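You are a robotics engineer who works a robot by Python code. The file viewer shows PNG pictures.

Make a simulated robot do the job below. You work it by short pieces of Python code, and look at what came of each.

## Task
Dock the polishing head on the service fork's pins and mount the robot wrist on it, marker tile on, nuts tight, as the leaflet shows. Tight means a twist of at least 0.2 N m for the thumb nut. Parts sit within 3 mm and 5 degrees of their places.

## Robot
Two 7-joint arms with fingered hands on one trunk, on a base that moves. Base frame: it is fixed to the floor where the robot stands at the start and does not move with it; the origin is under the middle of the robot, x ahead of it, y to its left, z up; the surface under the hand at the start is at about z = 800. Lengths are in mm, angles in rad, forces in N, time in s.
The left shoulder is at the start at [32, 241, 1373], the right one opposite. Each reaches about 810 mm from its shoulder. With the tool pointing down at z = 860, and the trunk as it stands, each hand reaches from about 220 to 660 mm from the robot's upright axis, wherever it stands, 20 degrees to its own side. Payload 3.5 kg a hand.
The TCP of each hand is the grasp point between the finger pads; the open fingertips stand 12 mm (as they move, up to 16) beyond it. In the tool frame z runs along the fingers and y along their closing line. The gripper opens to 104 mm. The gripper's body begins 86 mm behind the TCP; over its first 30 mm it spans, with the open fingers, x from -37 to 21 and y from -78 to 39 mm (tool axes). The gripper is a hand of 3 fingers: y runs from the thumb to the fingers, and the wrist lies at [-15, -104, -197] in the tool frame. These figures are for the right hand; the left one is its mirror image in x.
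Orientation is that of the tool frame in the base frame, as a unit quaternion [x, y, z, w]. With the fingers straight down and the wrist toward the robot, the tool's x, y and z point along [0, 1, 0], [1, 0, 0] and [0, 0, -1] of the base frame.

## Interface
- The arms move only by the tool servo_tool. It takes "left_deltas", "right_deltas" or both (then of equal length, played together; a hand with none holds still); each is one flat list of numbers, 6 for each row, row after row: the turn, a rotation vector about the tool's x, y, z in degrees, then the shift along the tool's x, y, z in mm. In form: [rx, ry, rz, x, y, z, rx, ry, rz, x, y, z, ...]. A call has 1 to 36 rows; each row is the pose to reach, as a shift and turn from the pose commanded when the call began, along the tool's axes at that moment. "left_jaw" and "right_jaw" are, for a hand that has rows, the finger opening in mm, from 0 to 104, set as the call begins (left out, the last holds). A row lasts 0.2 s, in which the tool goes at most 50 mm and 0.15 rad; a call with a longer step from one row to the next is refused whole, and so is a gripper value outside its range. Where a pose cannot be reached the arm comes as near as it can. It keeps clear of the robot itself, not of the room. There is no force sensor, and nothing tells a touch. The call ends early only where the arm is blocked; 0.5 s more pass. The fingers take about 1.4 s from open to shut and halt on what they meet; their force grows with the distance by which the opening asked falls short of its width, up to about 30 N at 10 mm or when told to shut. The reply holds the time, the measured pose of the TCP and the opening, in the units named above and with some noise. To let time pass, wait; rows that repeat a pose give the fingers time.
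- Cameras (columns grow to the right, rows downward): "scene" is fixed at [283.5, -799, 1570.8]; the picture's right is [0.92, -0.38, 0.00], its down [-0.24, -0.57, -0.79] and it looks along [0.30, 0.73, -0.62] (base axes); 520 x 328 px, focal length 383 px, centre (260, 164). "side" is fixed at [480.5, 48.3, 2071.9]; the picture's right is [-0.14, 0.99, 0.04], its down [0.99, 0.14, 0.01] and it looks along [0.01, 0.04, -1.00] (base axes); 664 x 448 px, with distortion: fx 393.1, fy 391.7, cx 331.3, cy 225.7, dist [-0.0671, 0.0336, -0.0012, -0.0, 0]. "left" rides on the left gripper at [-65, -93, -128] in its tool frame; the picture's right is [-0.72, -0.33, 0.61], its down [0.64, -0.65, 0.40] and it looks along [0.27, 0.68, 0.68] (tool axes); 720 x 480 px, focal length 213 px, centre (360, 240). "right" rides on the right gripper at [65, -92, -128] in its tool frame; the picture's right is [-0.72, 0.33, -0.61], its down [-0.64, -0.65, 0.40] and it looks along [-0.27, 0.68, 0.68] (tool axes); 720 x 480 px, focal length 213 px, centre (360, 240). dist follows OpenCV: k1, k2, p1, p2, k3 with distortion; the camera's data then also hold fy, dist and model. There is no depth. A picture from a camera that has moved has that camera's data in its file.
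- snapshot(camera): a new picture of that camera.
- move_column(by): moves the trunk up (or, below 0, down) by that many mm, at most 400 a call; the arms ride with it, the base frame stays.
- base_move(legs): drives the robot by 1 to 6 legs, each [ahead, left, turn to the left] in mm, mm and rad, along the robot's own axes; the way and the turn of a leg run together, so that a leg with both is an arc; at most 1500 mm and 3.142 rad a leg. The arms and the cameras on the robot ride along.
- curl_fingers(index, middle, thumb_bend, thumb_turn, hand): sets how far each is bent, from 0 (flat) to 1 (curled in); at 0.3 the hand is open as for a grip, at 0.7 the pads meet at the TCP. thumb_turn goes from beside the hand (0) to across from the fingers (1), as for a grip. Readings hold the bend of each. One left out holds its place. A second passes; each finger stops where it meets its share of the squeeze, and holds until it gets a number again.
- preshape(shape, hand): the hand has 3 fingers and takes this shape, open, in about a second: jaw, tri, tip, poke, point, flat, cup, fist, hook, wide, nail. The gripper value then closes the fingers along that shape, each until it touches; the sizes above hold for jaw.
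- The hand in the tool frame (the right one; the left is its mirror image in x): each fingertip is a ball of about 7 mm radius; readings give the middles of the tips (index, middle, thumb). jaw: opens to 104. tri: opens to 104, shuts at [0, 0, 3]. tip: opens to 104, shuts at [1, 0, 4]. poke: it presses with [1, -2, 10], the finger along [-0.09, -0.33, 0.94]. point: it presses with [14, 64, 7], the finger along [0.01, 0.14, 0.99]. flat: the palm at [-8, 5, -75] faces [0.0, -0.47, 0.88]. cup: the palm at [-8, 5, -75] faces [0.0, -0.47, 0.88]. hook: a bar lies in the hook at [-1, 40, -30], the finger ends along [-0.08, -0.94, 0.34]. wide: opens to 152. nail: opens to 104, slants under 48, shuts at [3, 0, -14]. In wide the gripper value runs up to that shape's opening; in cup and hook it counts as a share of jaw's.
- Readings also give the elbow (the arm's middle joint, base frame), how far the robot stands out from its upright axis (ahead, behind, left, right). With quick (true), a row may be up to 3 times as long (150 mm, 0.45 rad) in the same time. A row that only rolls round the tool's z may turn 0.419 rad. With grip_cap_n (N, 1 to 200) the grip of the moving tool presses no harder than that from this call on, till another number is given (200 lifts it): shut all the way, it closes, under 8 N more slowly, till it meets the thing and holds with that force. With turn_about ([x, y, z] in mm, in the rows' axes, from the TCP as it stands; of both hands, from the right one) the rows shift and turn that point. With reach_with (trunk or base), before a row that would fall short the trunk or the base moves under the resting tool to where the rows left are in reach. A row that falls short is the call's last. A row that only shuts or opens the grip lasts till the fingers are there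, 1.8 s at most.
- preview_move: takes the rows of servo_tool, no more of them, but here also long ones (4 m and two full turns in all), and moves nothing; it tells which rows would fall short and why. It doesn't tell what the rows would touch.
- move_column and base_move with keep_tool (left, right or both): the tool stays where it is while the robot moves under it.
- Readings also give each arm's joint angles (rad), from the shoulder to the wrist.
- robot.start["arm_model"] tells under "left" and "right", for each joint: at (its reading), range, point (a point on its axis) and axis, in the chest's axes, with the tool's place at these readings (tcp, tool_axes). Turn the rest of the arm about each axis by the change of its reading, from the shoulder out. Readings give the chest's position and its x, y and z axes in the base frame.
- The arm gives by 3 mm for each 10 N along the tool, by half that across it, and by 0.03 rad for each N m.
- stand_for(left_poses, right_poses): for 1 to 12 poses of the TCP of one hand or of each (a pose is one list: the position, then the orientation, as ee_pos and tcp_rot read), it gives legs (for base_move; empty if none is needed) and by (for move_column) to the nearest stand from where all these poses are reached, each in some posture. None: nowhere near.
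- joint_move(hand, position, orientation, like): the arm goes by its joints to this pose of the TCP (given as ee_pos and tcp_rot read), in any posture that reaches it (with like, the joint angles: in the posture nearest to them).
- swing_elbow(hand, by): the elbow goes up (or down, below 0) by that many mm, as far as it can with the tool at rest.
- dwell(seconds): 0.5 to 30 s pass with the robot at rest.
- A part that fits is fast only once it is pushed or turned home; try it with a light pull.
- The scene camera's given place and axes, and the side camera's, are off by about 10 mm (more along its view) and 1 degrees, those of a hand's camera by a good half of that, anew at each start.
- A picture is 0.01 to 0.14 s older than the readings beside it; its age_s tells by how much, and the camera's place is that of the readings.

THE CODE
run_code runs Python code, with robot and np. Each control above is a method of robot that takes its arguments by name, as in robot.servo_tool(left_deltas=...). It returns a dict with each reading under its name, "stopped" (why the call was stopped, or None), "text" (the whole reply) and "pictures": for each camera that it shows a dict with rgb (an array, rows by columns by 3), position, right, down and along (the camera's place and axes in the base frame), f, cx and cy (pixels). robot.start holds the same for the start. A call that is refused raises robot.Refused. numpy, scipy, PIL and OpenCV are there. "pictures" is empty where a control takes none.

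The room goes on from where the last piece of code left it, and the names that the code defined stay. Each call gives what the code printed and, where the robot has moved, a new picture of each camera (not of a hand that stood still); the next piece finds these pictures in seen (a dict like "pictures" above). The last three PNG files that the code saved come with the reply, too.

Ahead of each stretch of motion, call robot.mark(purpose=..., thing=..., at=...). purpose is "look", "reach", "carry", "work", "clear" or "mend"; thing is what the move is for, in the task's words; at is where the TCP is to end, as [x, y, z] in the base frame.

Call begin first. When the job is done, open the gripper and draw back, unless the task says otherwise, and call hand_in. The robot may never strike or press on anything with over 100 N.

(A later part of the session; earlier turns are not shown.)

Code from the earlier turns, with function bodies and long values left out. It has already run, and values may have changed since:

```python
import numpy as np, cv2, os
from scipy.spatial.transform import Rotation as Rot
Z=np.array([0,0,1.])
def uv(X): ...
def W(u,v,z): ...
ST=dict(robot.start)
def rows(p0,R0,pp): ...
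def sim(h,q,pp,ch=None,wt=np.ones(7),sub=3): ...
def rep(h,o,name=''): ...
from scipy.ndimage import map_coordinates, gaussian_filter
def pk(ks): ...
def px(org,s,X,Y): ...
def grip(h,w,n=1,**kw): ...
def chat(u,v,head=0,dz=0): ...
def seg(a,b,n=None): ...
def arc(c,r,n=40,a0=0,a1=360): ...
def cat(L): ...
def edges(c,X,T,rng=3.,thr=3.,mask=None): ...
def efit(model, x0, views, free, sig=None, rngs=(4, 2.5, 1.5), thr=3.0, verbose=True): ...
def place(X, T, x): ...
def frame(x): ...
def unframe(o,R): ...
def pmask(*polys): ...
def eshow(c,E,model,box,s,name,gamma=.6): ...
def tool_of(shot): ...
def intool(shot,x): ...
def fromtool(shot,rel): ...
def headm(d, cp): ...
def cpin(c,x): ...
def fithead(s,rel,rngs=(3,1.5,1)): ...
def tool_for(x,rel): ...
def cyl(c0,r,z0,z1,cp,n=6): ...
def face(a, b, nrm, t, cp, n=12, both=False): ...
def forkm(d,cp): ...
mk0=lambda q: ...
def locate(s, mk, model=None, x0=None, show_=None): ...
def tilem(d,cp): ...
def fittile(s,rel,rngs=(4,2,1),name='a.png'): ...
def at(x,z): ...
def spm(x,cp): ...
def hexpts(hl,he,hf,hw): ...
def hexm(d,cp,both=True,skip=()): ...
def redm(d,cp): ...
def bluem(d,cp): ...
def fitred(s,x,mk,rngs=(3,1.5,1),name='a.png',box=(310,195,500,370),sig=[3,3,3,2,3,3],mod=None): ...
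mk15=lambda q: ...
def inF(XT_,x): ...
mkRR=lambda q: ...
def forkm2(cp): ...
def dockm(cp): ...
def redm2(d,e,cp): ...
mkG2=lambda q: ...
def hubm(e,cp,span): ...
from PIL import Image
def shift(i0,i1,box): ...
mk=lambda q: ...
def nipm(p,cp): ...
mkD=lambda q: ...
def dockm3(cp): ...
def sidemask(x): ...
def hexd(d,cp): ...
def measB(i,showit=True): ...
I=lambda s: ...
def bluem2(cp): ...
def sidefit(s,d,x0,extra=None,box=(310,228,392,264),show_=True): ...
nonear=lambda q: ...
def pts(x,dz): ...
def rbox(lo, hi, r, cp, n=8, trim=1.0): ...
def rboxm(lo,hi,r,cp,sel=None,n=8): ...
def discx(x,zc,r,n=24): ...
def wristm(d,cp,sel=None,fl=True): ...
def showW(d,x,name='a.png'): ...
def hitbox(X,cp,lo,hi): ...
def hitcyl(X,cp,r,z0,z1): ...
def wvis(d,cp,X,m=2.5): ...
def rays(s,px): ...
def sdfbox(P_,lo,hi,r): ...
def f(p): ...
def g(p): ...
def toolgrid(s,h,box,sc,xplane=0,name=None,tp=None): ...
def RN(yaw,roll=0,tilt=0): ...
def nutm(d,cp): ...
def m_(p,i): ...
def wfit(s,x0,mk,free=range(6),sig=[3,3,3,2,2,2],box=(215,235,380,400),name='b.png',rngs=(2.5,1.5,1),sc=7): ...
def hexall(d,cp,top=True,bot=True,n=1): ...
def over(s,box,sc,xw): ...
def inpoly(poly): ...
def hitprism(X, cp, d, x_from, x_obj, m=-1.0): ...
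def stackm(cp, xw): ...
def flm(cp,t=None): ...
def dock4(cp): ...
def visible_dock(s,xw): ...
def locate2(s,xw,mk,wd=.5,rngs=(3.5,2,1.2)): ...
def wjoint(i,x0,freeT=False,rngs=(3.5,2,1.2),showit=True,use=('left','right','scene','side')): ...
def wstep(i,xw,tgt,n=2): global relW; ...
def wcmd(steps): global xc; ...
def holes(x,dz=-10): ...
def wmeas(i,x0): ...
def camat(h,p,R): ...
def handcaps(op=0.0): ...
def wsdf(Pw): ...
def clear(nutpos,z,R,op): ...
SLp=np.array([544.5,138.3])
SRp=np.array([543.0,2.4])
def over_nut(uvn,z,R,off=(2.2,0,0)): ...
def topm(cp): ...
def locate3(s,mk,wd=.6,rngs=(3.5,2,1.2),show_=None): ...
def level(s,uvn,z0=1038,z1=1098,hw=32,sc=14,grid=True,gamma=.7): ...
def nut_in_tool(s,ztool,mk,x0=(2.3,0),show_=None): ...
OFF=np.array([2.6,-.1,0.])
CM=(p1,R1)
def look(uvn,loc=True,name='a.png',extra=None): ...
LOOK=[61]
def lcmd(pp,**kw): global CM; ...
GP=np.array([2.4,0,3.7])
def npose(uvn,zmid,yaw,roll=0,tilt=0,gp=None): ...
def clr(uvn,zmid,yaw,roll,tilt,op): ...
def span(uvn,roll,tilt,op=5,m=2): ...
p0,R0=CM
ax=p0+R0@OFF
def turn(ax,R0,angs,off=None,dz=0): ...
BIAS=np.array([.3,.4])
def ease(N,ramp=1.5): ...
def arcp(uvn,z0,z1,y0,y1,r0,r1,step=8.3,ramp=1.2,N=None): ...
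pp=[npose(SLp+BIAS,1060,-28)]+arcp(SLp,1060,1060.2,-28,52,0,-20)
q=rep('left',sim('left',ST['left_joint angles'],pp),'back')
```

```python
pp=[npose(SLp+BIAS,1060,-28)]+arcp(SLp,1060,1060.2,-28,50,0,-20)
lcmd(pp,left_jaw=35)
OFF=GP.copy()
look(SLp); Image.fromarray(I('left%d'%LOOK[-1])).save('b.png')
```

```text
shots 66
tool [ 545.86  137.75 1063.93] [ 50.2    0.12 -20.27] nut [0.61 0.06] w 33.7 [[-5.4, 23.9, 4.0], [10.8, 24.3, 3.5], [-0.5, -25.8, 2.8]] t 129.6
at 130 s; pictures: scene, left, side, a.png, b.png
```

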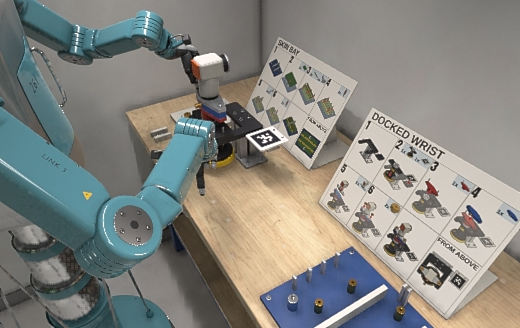

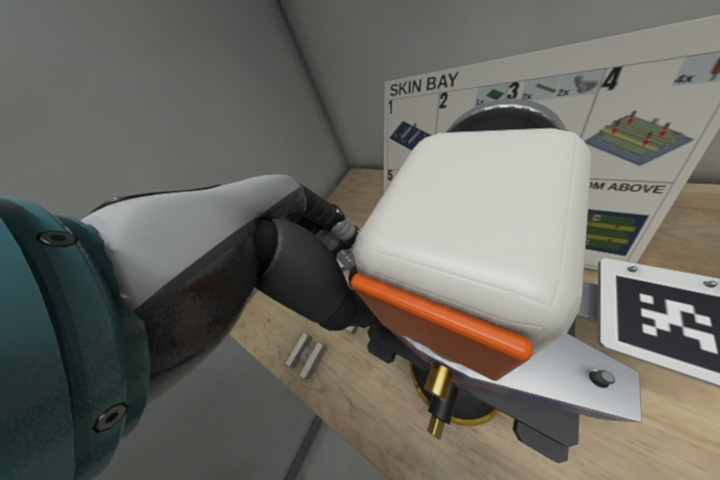

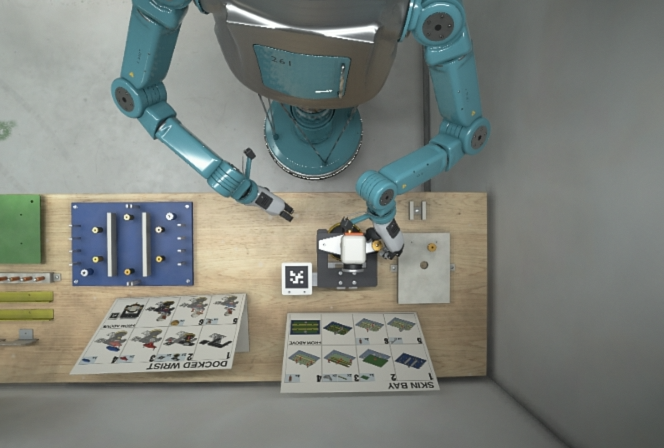

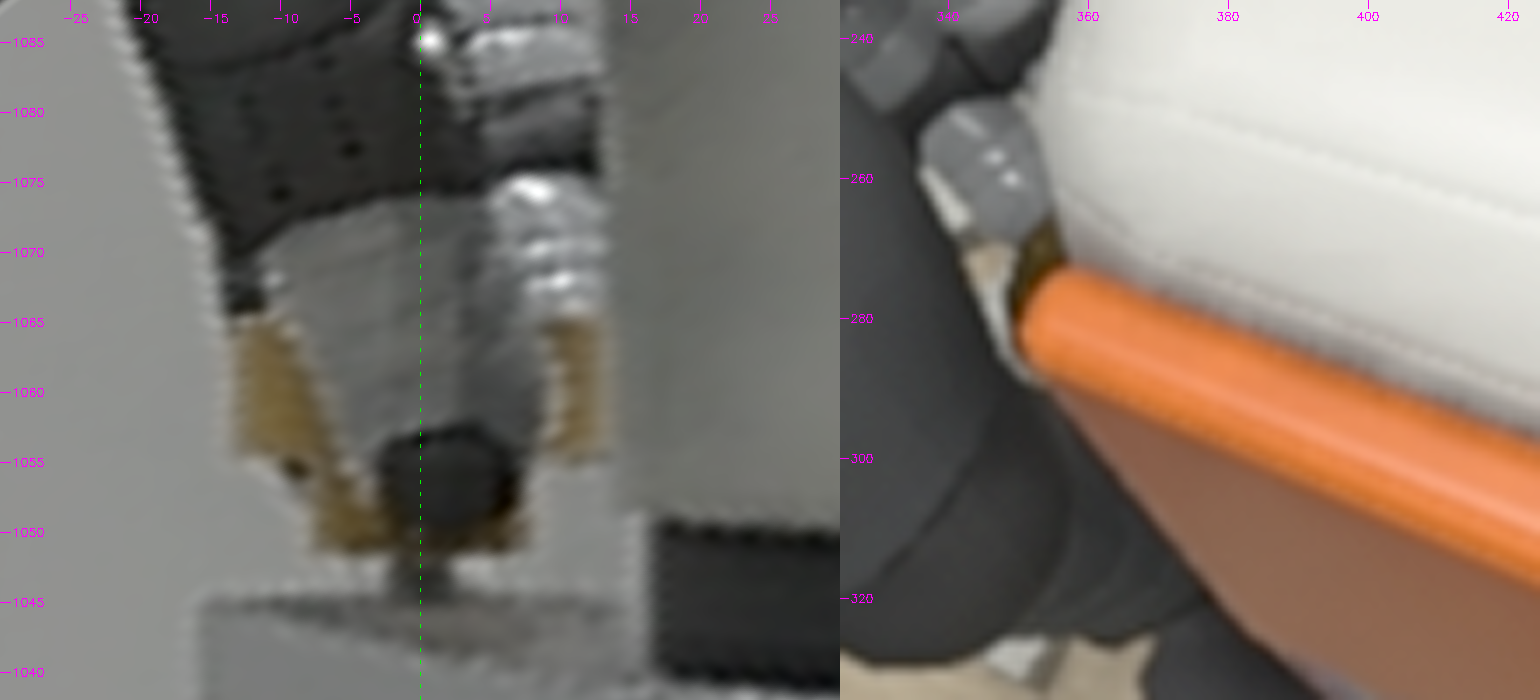

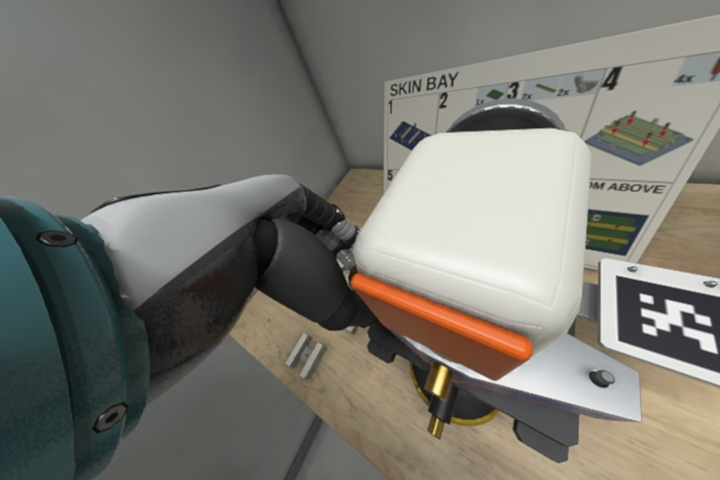

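```python
def nutz(j,uvn):
    im=level('right%d'%j,uvn,z0=1040,z1=1072,hw=16,sc=10,grid=False,gamma=1).astype(float); zs=1072-np.arange(im.shape[0])/10
    b=im[...,0]-im[...,2]; g=im.mean(2); out=[]
    for (x0,x1),src in(((-6,7),g),):
        pr=g[:,int((x0+16)*10):int((x1+16)*10)].mean(1); d=np.gradient(gaussian_filter(pr,2)); m=(zs>1059.5)&(zs<1068); k=np.where(m)[0][d[m].argmin()]
        w=np.clip(-d[k-10:k+11],0,None); out.append((w@zs[k-10:k+11])/w.sum())
    return out[0]
pp=[CM]+arcp(SLp,1060.2,1059.2,50,-54,-20,-20)
lcmd(pp,left_jaw=0,grip_cap_n=16)
j=look(SLp); print('top',nutz(65,SLp),nutz(j,SLp))
```

```text
shots 67
tool [ 542.75  137.6  1062.89] [-53.9   -0.34 -20.24] nut [-0.95 -0.15] w 18.1 [[-7.2, 12.7, 3.5], [10.2, 16.2, 3.4], [-2.0, -18.1, 2.7]] t 133.4
top 1065.3672469384878 1064.117110249575
at 133 s; pictures: scene, left, side, a.png
```

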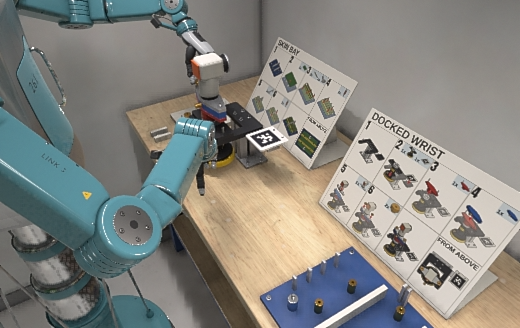

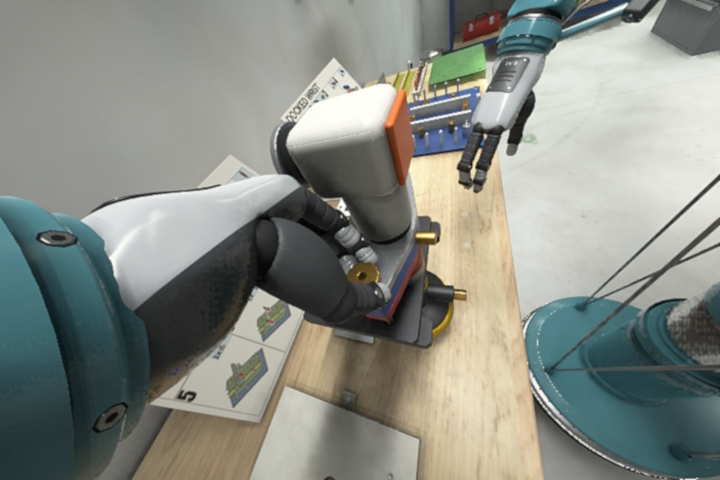

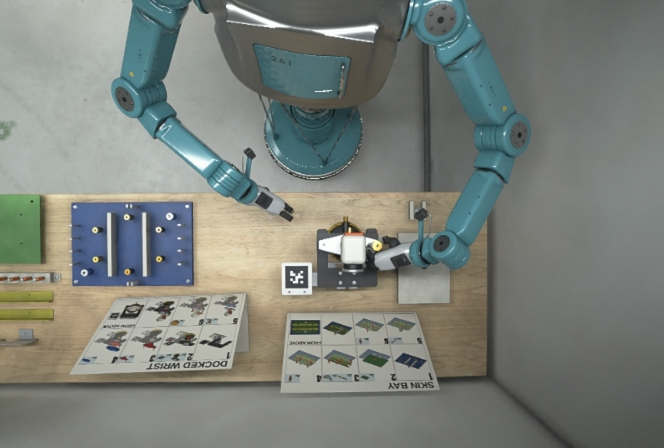

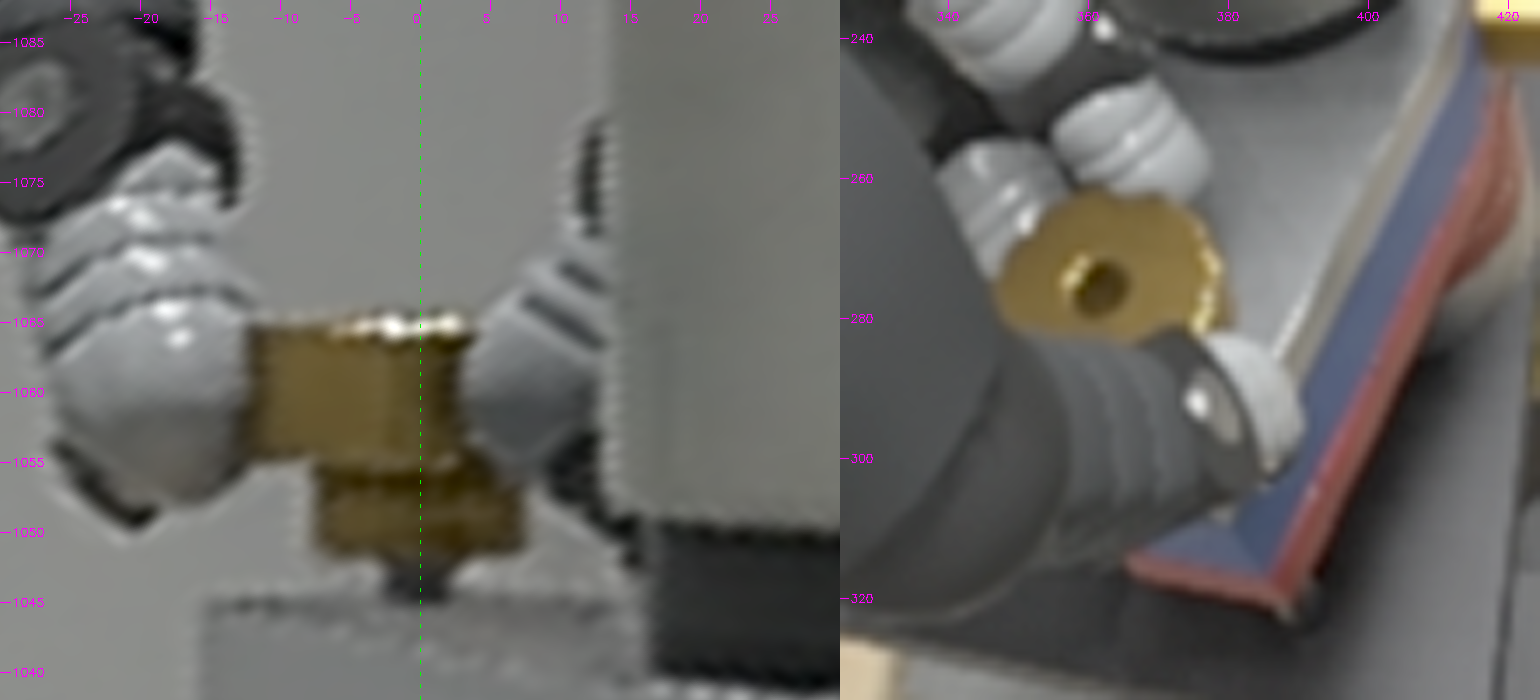

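```python
def nutb(j,uvn,cols=((-6.8,-4.2),(4.2,6.8))):
    im=level('right%d'%j,uvn,z0=1040,z1=1072,hw=16,sc=10,grid=False,gamma=1).astype(float); zs=1072-np.arange(im.shape[0])/10; out=[]
    for x0,x1 in cols:
        sub=im[:,int((x0+16)*10):int((x1+16)*10)].mean(1); pr=sub[:,2]; d=np.gradient(gaussian_filter(pr,1.5)); m=(zs>1043.5)&(zs<1051); k=np.where(m)[0][d[m].argmax()]
        w=np.clip(d[k-9:k+10],0,None); out.append(round(float((w@zs[k-9:k+10])/w.sum()),2))
    return out
for j in(64,65,66,67): print(j,nutb(j,SLp))
TH=np.array([0,-38.5,2.7])
def tpose(uvn,ang,rho,z,yaw,roll,th=None):
    R=RN(yaw,roll); a=np.radians(ang); return W(uvn[0]+rho*np.cos(a),uvn[1]+rho*np.sin(a),z)-R@(TH if th is None else th),R
def hclr(p_,R,op): P_,Rr=handcaps(op); return round(float((wsdf(p_+P_@R.T)-Rr).min()),1)
print('orbit',[hclr(*tpose(SLp,a,17,1058.5,0,-12),21) for a in range(0,360,30)])
print('orbit R',[hclr(*tpose(SRp,a,17,1058.5,0,14),21) for a in range(0,360,30)])
pp=[npose(SLp+BIAS,1060,-54,-20)]+arcp(SLp,1060,1060.3,-54,0,-20,-12,N=9)
s=np.clip((np.arange(10)-3)/6,0,1); s=s*s*(3-2*s)
pe=tpose(SLp+BIAS,180,22.5,1060.3,0,-12); dlt=pe[0]-pp[-1][0]; pp=[(p_+R@(pe[1].T@dlt)*k,R) for (p_,R),k in zip(pp,s)]
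for lag in(0,1.3): print([hclr(p_,R,min(21,(i+1+lag)*7.5)) for i,(p_,R) in enumerate(pp)])
```

```text
64 [1048.57, 1048.55]
65 [1048.52, 1048.51]
66 [1048.4, 1048.44]
67 [1048.01, 1048.2]
orbit [27.0, 30.1, 34.8, 39.6, 43.4, 41.4, 33.0, 24.5, 18.3, 16.1, 18.5, 24.8]
orbit R [32.8, 24.4, 18.3, 16.0, 18.1, 24.4, 32.9, 41.2, 46.2, 48.2, 46.1, 40.5]
[3.2, 1.7, 2.4, 5.5, 9.0, 13.2, 18.8, 25.0, 30.5, 33.1]
[0.1, -0.1, 2.4, 5.5, 9.0, 13.2, 18.8, 25.0, 30.5, 33.1]
at 133 s; pictures: none, as the robot has not moved
```

```python
ys=[-50,-42.5,-34.5,-26.3,-18.2,-10.5,-4.2,0,0]; rs=[-21,-22,-22,-21,-19.5,-17,-14.5,-12.5,-12]
pp=[npose(SLp+BIAS,1060.2,y,ro) for y,ro in zip(ys,rs)]
s=np.clip((np.arange(9)-2)/6,0,1); s=s*s*(3-2*s)
pe=tpose(SLp+BIAS,180,23,1060.3,0,-12); dlt=pe[1].T@(pe[0]-pp[-1][0]); pp=[(p_+R@dlt*k,R) for (p_,R),k in zip(pp,s)]
print([hclr(p_,R,min(21,(i+2.3)*7.5)) for i,(p_,R) in enumerate(pp)])
lcmd(pp,left_jaw=62)
j=look(SLp); pt,Rt=tool_of('left%d'%j); th=np.array(ST['left_fingertips'][2]); print('thumb',uv(pt+Rt@th)-np.r_[SLp,0],nutb(j,SLp),'cmd',uv(CM[0]))
```

```text
[2.2, 5.9, 11.4, 16.8, 22.6, 28.0, 32.1, 33.5, 33.1]
shots 68
tool [ 560.87  138.32 1061.52] [  0.17  -0.09 -12.14] nut [16.37  1.59] w 61.7 [[-6.0, 38.5, 3.8], [11.1, 38.3, 3.7], [0.8, -39.3, 3.6]] t 135.8
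thumb [ -22.92   -0.07 1057.77] [1048.13, 1048.1] cmd [ 560.3   139.26 1062.94]
at 136 s; pictures: scene, left, side, a.png
```

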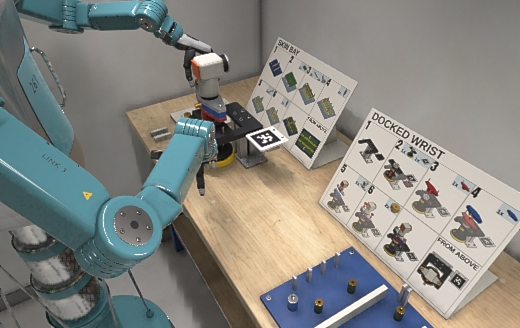

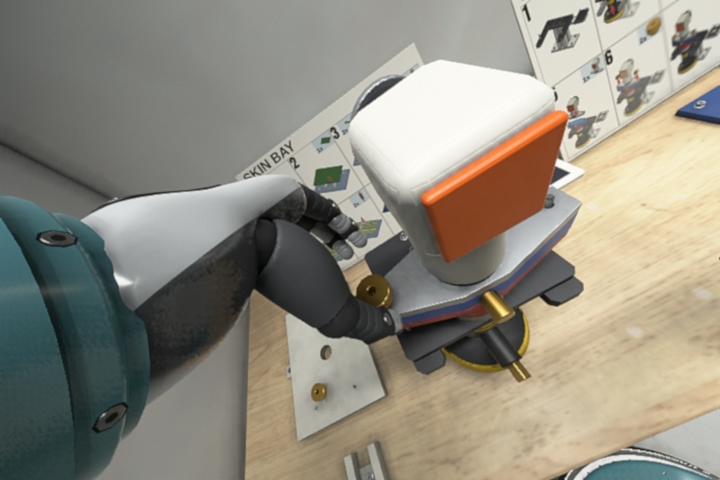

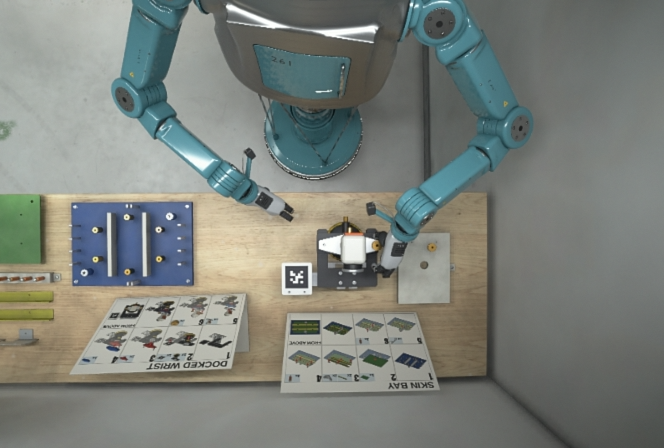

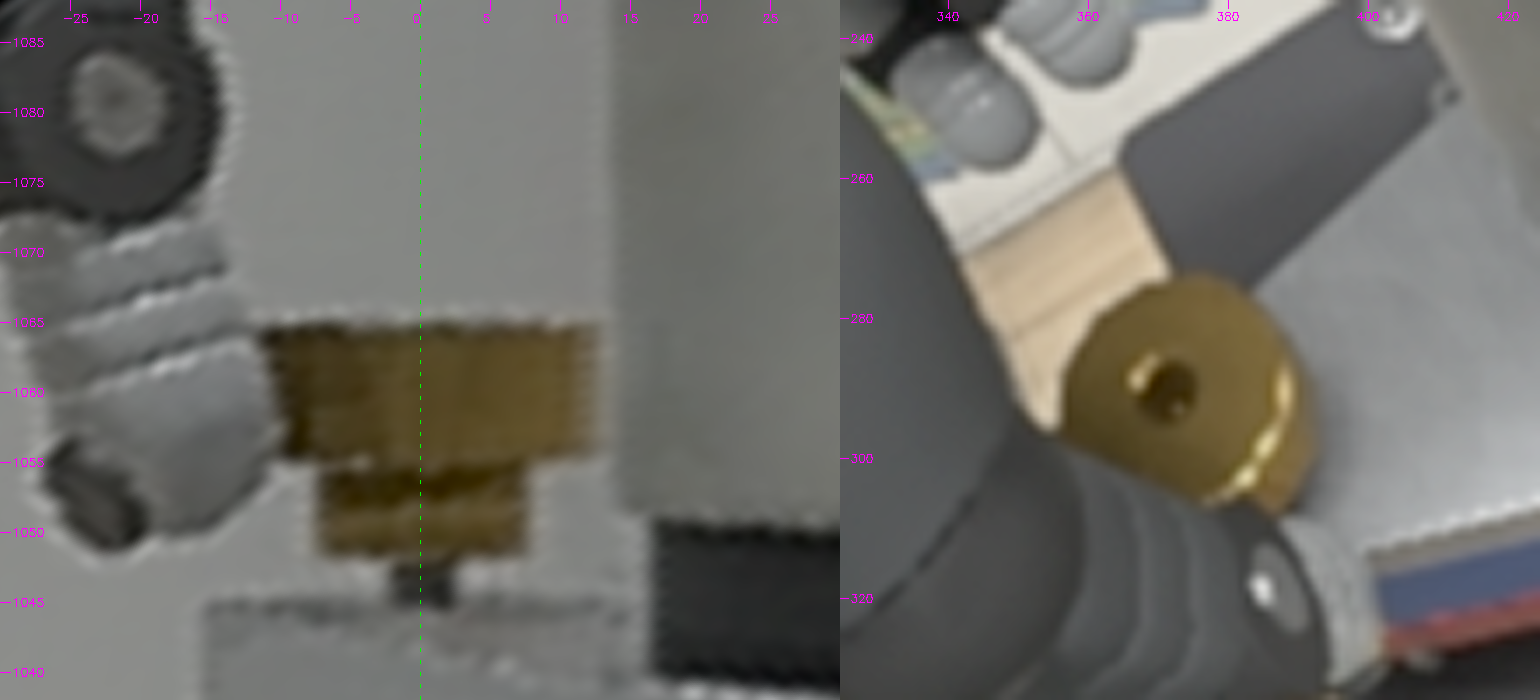

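```python
OB=np.array([.5,0.])
def orbit(uvn,a0,turns,rho,z0,z1,roll,rho0=None,per=18,yaw=0):
    N=int(round(turns*per)); out=[]
    for k in range(1,N+1):
        r_=rho if (rho0 is None or k>=2) else (rho+rho0)/2
        out.append(tpose(uvn+OB,a0-360*turns*k/N,r_,z0+(z1-z0)*k/N,yaw,roll))
    return out
lcmd(orbit(SLp,180,1,18.6,1062.8,1062.0,-12,rho0=22))
j=look(SLp); pt,Rt=tool_of('left%d'%j); th=np.array(ST['left_fingertips'][2]); print('thumb',uv(pt+Rt@th)-np.r_[SLp,0],nutb(j,SLp))
```

```text
shots 69
tool [ 565.    137.84 1063.28] [  0.19  -0.04 -12.13] nut [20.5   1.11] w 61.2 [[-6.0, 38.5, 3.8], [11.1, 38.3, 3.7], [-0.5, -39.5, 2.6]] t 139.9
thumb [ -18.99   -1.63 1060.82] [1048.15, 1048.06]
at 140 s; pictures: scene, left, side, a.png
```

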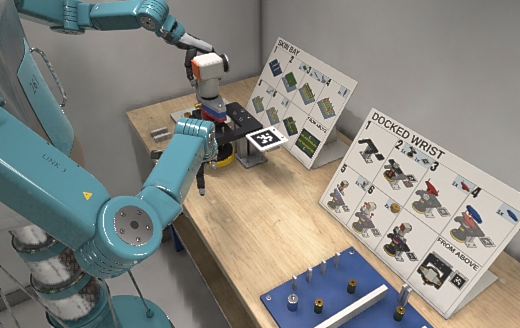

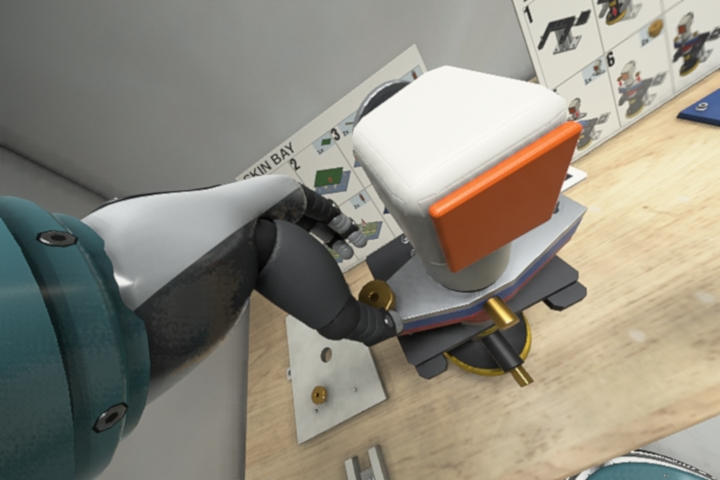

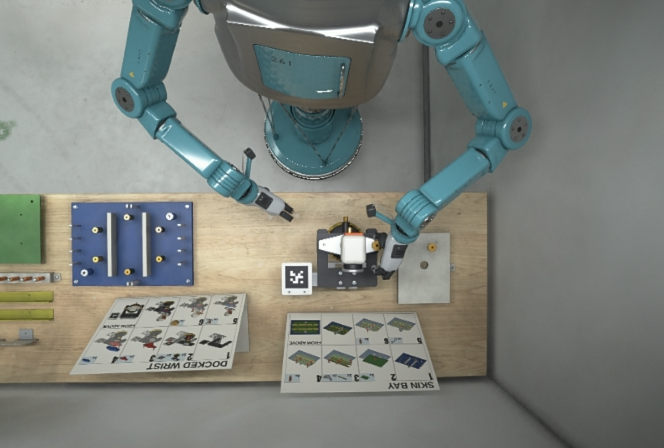

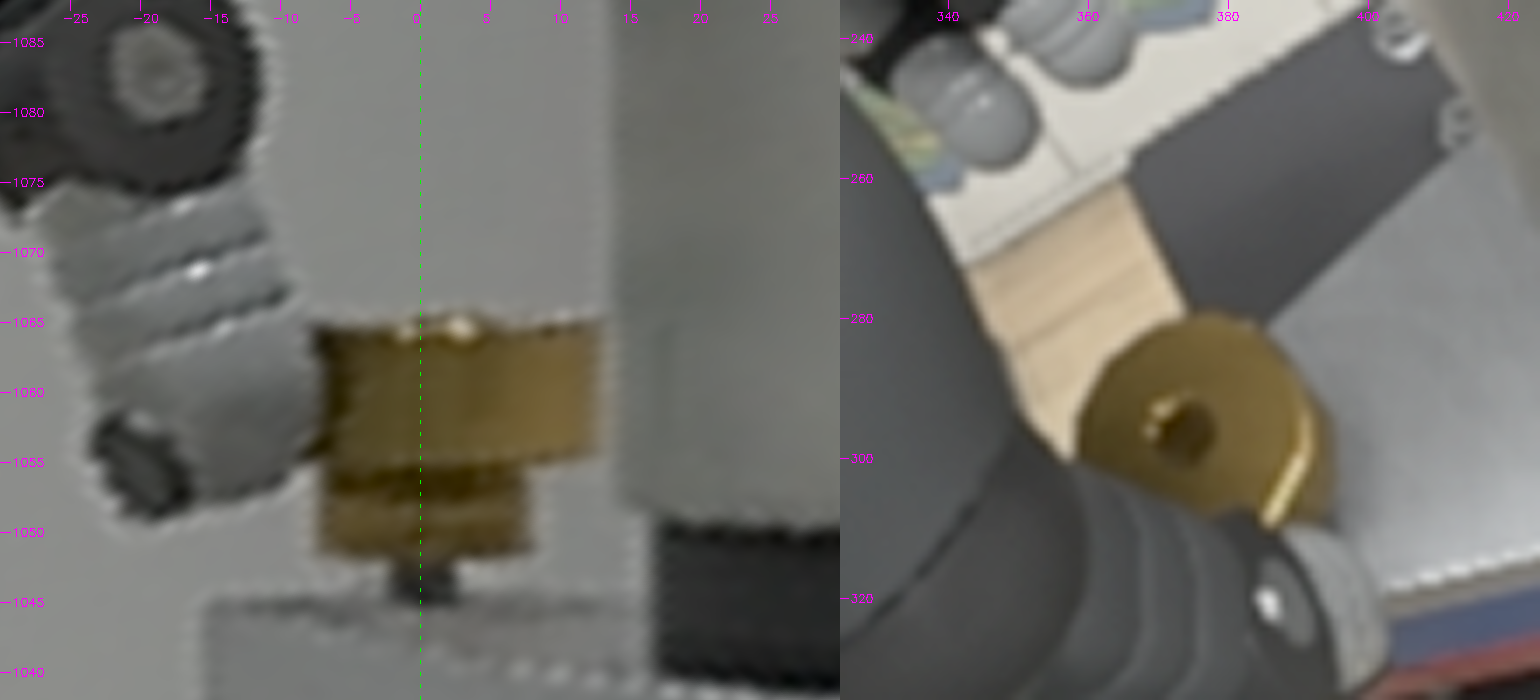

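```python
lcmd(orbit(SLp,180,1,16.6,1062.0,1061.4,-12,rho0=18.6))
j=look(SLp); pt,Rt=tool_of('left%d'%j); th=np.array(ST['left_fingertips'][2]); print('thumb',uv(pt+Rt@th)-np.r_[SLp,0],nutb(j,SLp),'cmd',uv(CM[0]))
```

```text
shots 70
tool [ 566.19  138.07 1062.69] [  0.21   0.   -12.12] nut [21.69  1.34] w 64.0 [[-6.0, 38.5, 3.8], [11.1, 38.3, 3.7], [0.9, -39.5, 2.6]] t 144.1
thumb [ -17.81   -0.04 1059.96] [1047.66, 1047.71] cmd [ 566.9   138.86 1064.04]
at 144 s; pictures: scene, side, a.png
```

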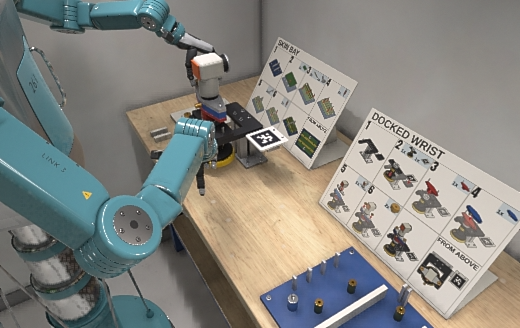

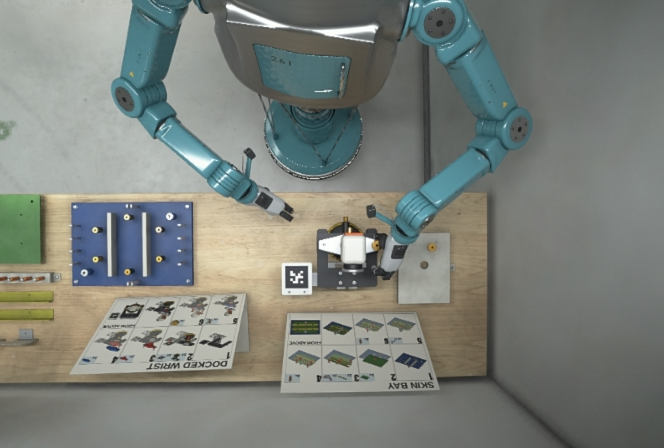

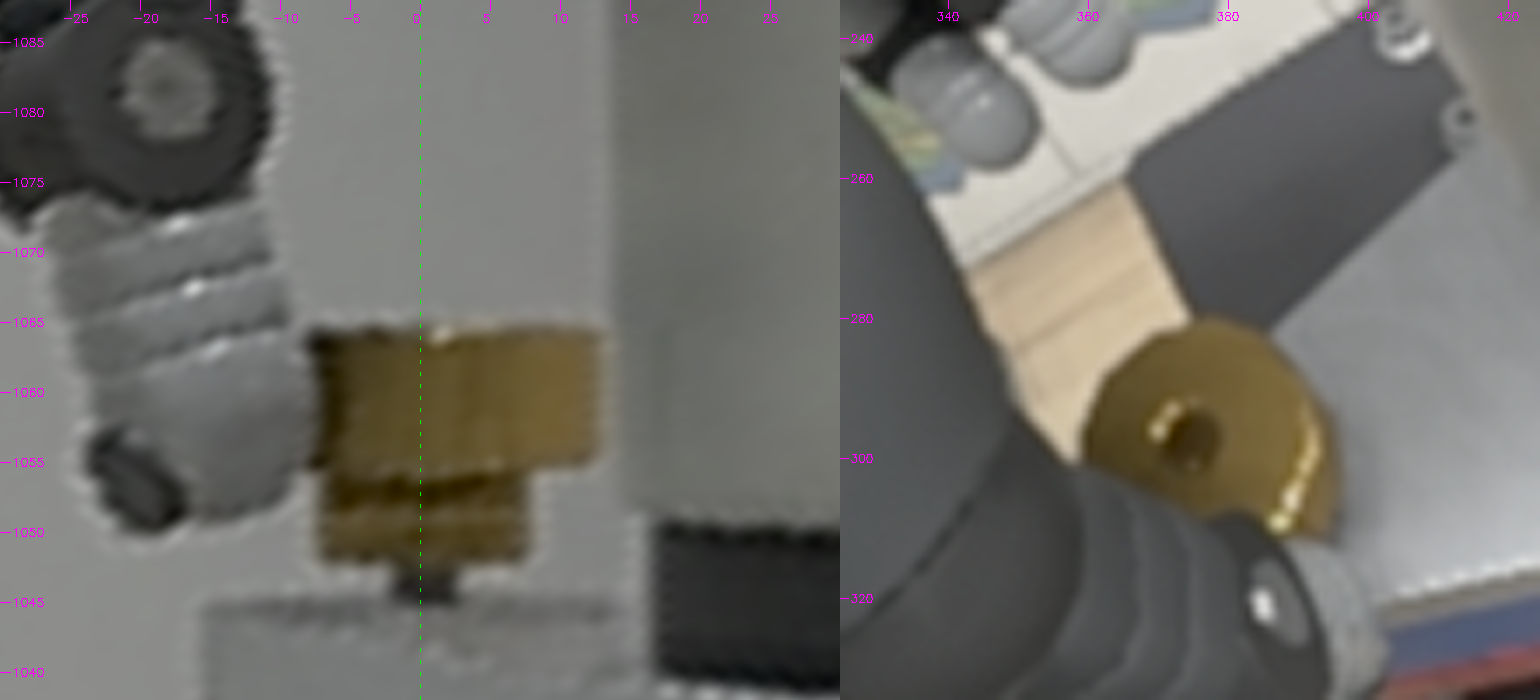

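```python
lcmd(orbit(SLp,180,2,15.2,1061.4,1060.4,-12,rho0=16.6,per=16))
j=look(SLp); pt,Rt=tool_of('left%d'%j); th=np.array(ST['left_fingertips'][2]); print('thumb',uv(pt+Rt@th)-np.r_[SLp,0],nutb(j,SLp),'cmd',uv(CM[0]))
def stackcheck(j,ref=68):
    R_=lambda k:I('right%d'%k)
    return {nm:shift(R_(ref),R_(j),bx)[0].tolist() for nm,bx in dict(wrist=(530,20,600,80),blue=(410,70,440,100),head=(326,145,365,180),fork=(360,92,385,120),leaflet=(490,112,520,160)).items()}
print(stackcheck(j))
```

```text
shots 71
tool [ 567.14  136.61 1061.08] [  0.22   0.04 -12.16] nut [22.63 -0.13] w 62.3 [[-6.0, 38.5, 3.8], [11.1, 38.3, 3.7], [0.8, -41.1, 3.1]] t 151.0
thumb [ -18.46   -1.72 1057.91] [1046.64, 1046.71] cmd [ 568.3   138.86 1063.04]
{'wrist': [-0.76, 0.21], 'blue': [-0.31, 0.35], 'head': [-0.28, -0.09], 'fork': [-0.22, -0.03], 'leaflet': [-0.4, 0.08]}
at 151 s; pictures: scene, side, a.png
```

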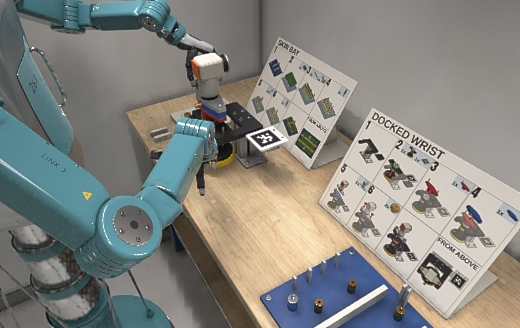

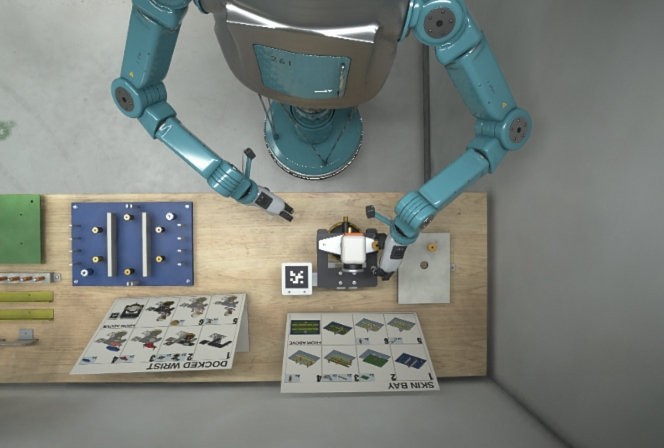

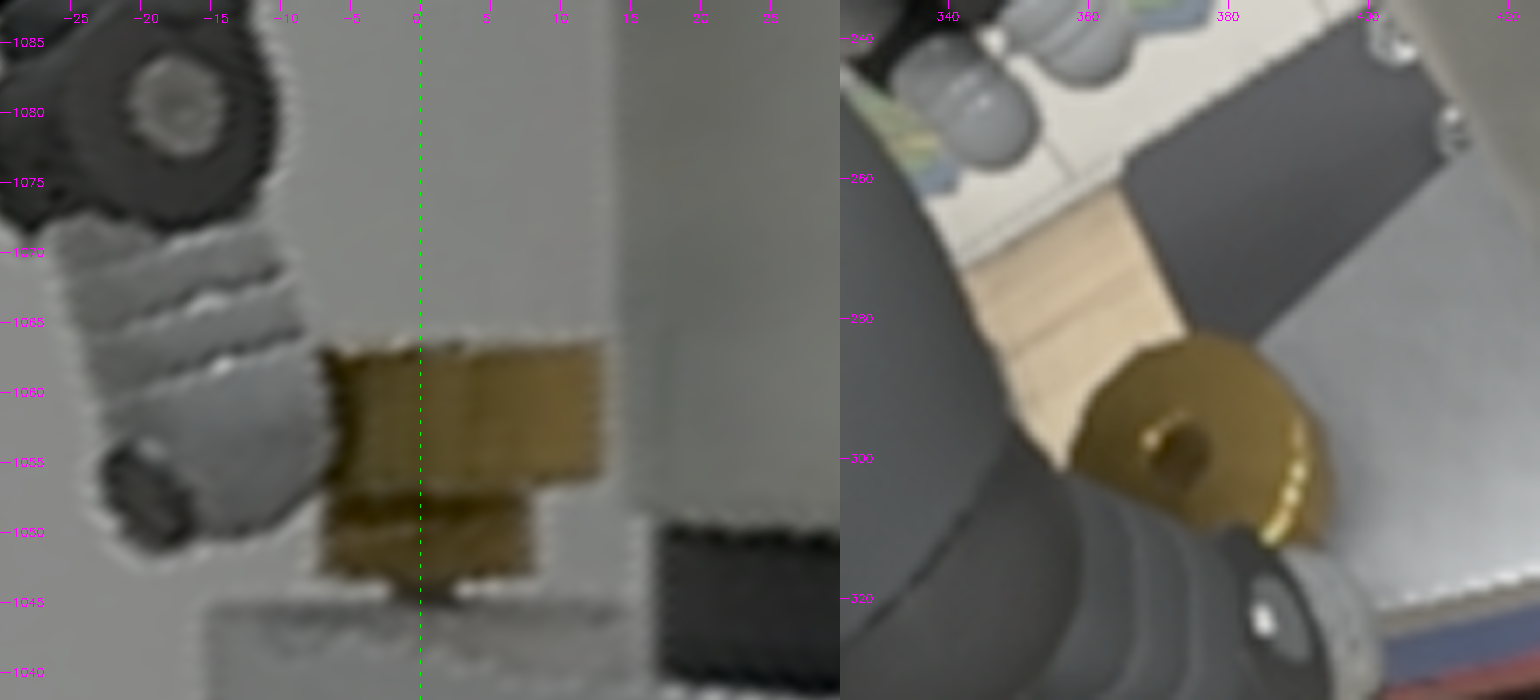

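```python
lcmd(orbit(SLp,180,2,15.0,1060.6,1060.4,-12,rho0=15.2,per=16))
j=look(SLp); pt,Rt=tool_of('left%d'%j); th=np.array(ST['left_fingertips'][2]); print('thumb',uv(pt+Rt@th)-np.r_[SLp,0],nutb(j,SLp),'cmd',uv(CM[0]))
print(stackcheck(j))
```

```text
shots 72
tool [ 567.25  136.74 1061.05] [  0.25   0.1  -12.18] nut [22.74  0.01] w 64.5 [[-6.0, 38.5, 3.8], [11.1, 38.3, 3.7], [0.8, -41.1, 3.1]] t 158.0
thumb [ -18.36   -1.61 1057.92] [1045.6, 1045.43] cmd [ 568.5   138.86 1063.04]
{'wrist': [-0.8, 0.34], 'blue': [-0.31, 0.41], 'head': [-0.24, -0.03], 'fork': [-0.22, 0.04], 'leaflet': [-0.39, 0.12]}
at 158 s; pictures: scene, side, a.png
```

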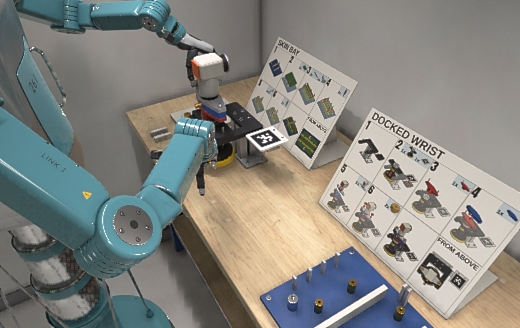

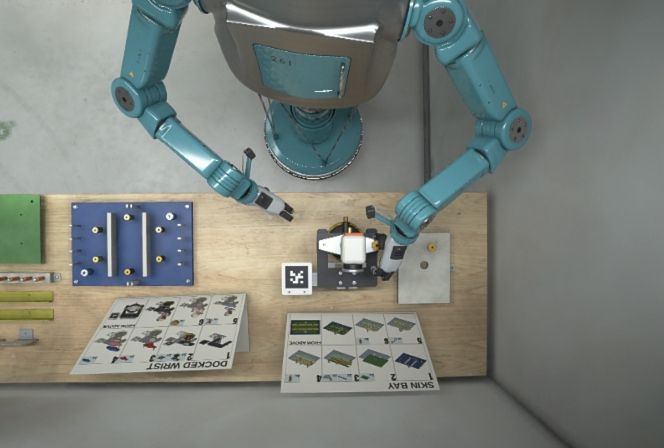

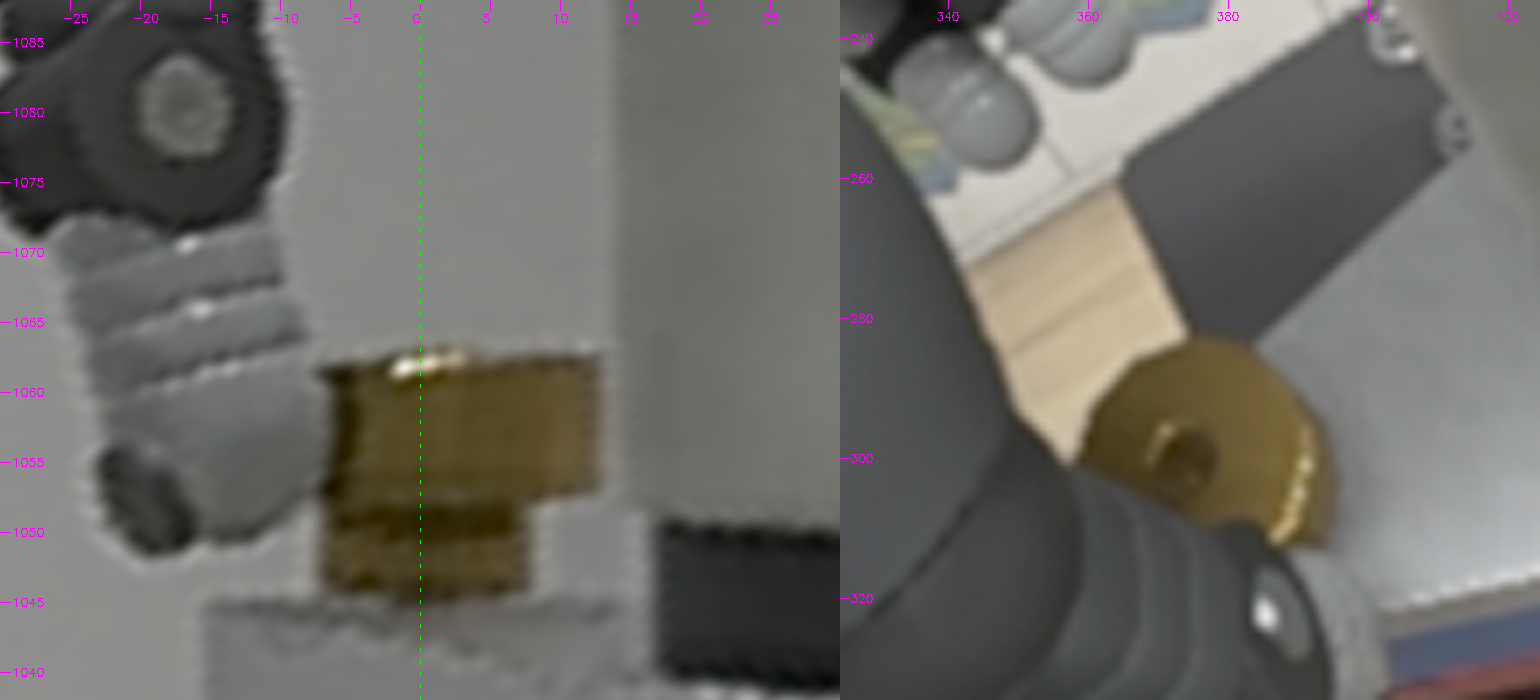

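```python
lcmd(orbit(SLp,180,2,15.0,1060.4,1060.2,-12,per=16))
j=look(SLp); pt,Rt=tool_of('left%d'%j); th=np.array(ST['left_fingertips'][2]); print('thumb',uv(pt+Rt@th)-np.r_[SLp,0],nutb(j,SLp),'cmd',uv(CM[0]))
print(stackcheck(j))
def headb(j,uvn,cols=((9,12),)):
    im=level('right%d'%j,uvn,z0=1040,z1=1072,hw=16,sc=10,grid=False,gamma=1).astype(float); zs=1072-np.arange(im.shape[0])/10; out=[]
    for x0,x1 in cols:
        pr=im[:,int((x0+16)*10):int((x1+16)*10)].mean(1)[:,2]; d=np.gradient(gaussian_filter(pr,1.5))
        for lo,hi,sg in((1049.5,1057,1),(1059.5,1067,-1)):
            m=(zs>lo)&(zs<hi); k=np.where(m)[0][(sg*d[m]).argmax()]; w=np.clip(sg*d[k-9:k+10],0,None); out.append(round(float((w@zs[k-9:k+10])/w.sum()),2))
    return out,round(float(np.mean(out)),2)
for k in range(68,j+1): print(k,headb(k,SLp))
```

```text
shots 73
tool [ 567.7   137.11 1060.77] [  0.26   0.14 -12.09] nut [23.18  0.38] w 63.3 [[-6.0, 38.5, 3.8], [11.1, 38.3, 3.7], [1.6, -41.9, 2.8]] t 164.9
thumb [ -18.71   -0.41 1057.81] [1044.24, 1044.47] cmd [ 568.5   138.86 1062.84]
{'wrist': [-0.62, 0.14], 'blue': [-0.33, 0.38], 'head': [-0.28, -0.09], 'fork': [-0.23, -0.04], 'leaflet': [-0.37, 0.06]}
68 ([1055.13, 1064.75], 1059.94)
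69 ([1054.95, 1064.97], 1059.96)
70 ([1054.58, 1064.7], 1059.64)
71 ([1053.36, 1063.47], 1058.41)
72 ([1052.44, 1062.73], 1057.59)
73 ([1051.27, 1060.98], 1056.12)
at 165 s; pictures: scene, side, a.png
```

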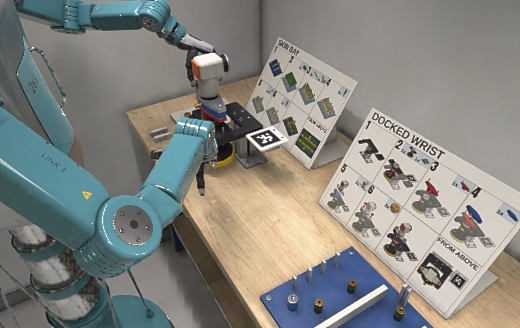

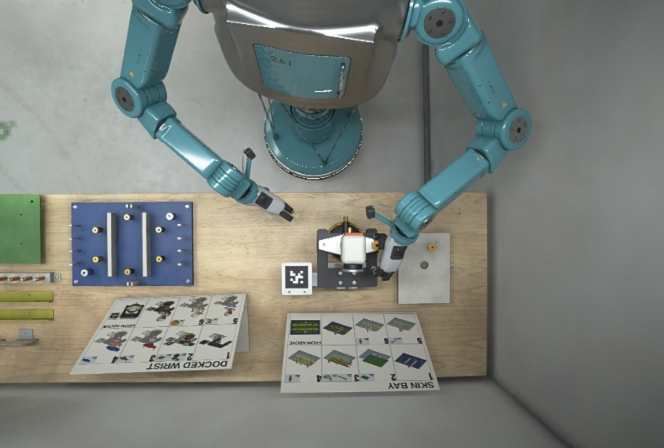

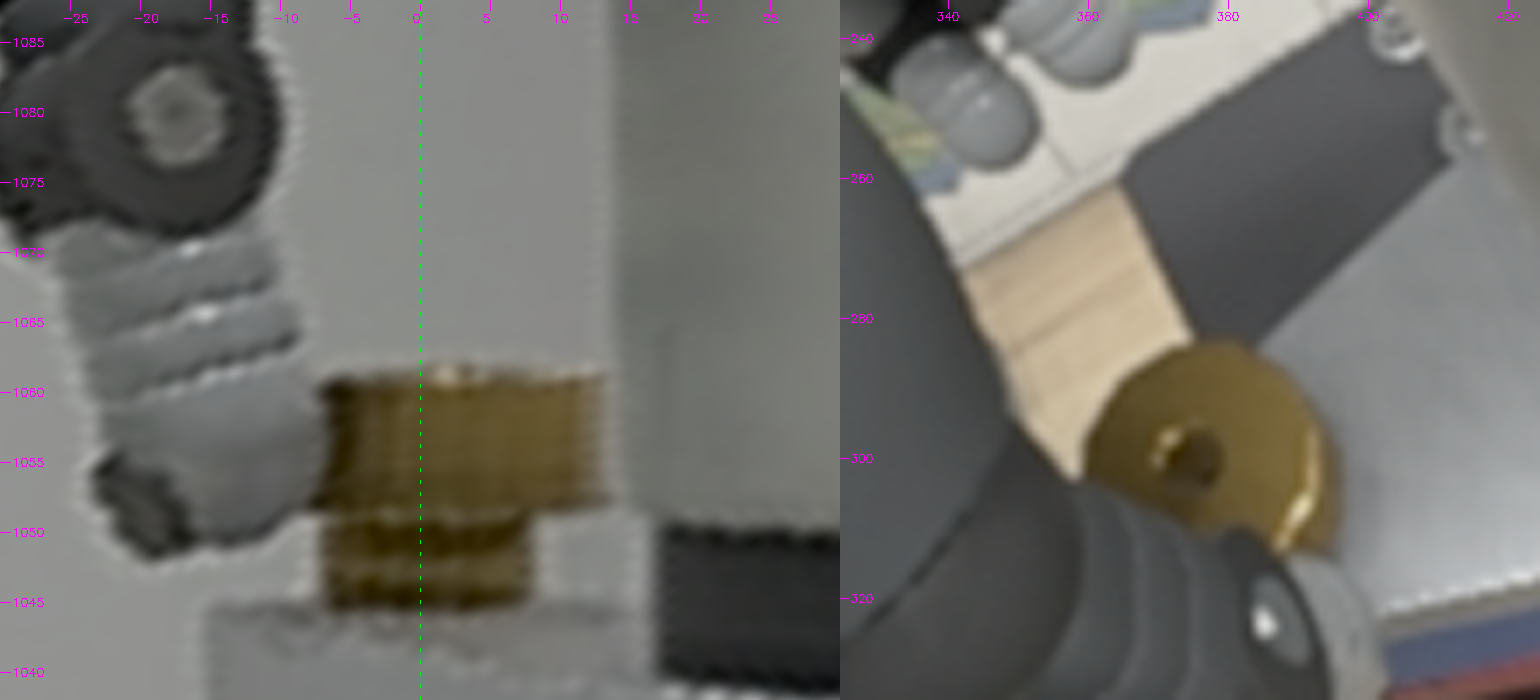

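```python
def toPinch(uvn,z,y1,r0,r1,N=8):
    pp=arcp(uvn,z,z,0,y1,r0,r1,N=N); d0=CM[1].T@(CM[0]-npose(uvn+BIAS,z,0,r0)[0])
    return [(p_+R@d0*k,R) for (p_,R),k in zip(pp,[.42,.08]+[0]*N)]
pp=toPinch(SLp,1057.6,50,-12,-20); print([hclr(p_,R,o) for (p_,R),o in zip(pp,[15,8]+[5]*9)])
lcmd(pp,left_jaw=35)
lcmd([CM]+arcp(SLp,1057.6,1057.4,50,-30,-20,-20),left_jaw=0,grip_cap_n=200)
j=look(SLp); print(nutb(j,SLp),headb(j,SLp),stackcheck(j))
```

```text
[33.4, 31.0, 27.9, 24.6, 20.8, 15.6, 10.4, 8.3]
shots 74
tool [ 544.18  136.04 1059.8 ] [-29.9   -0.42 -20.24] nut [ 0.2  -1.43] w 17.0 [[-9.1, 11.3, 2.8], [12.2, 16.4, 3.2], [-3.9, -16.5, 2.3]] t 170.6
[1044.06, 1044.43] ([1049.35, 1064.51], 1056.93) {'wrist': [-0.72, 0.51], 'blue': [-0.3, 0.56], 'head': [0.08, 0.13], 'fork': [-0.18, 0.2], 'leaflet': [-0.37, 0.25]}
at 171 s; pictures: scene, left, side, a.png
```

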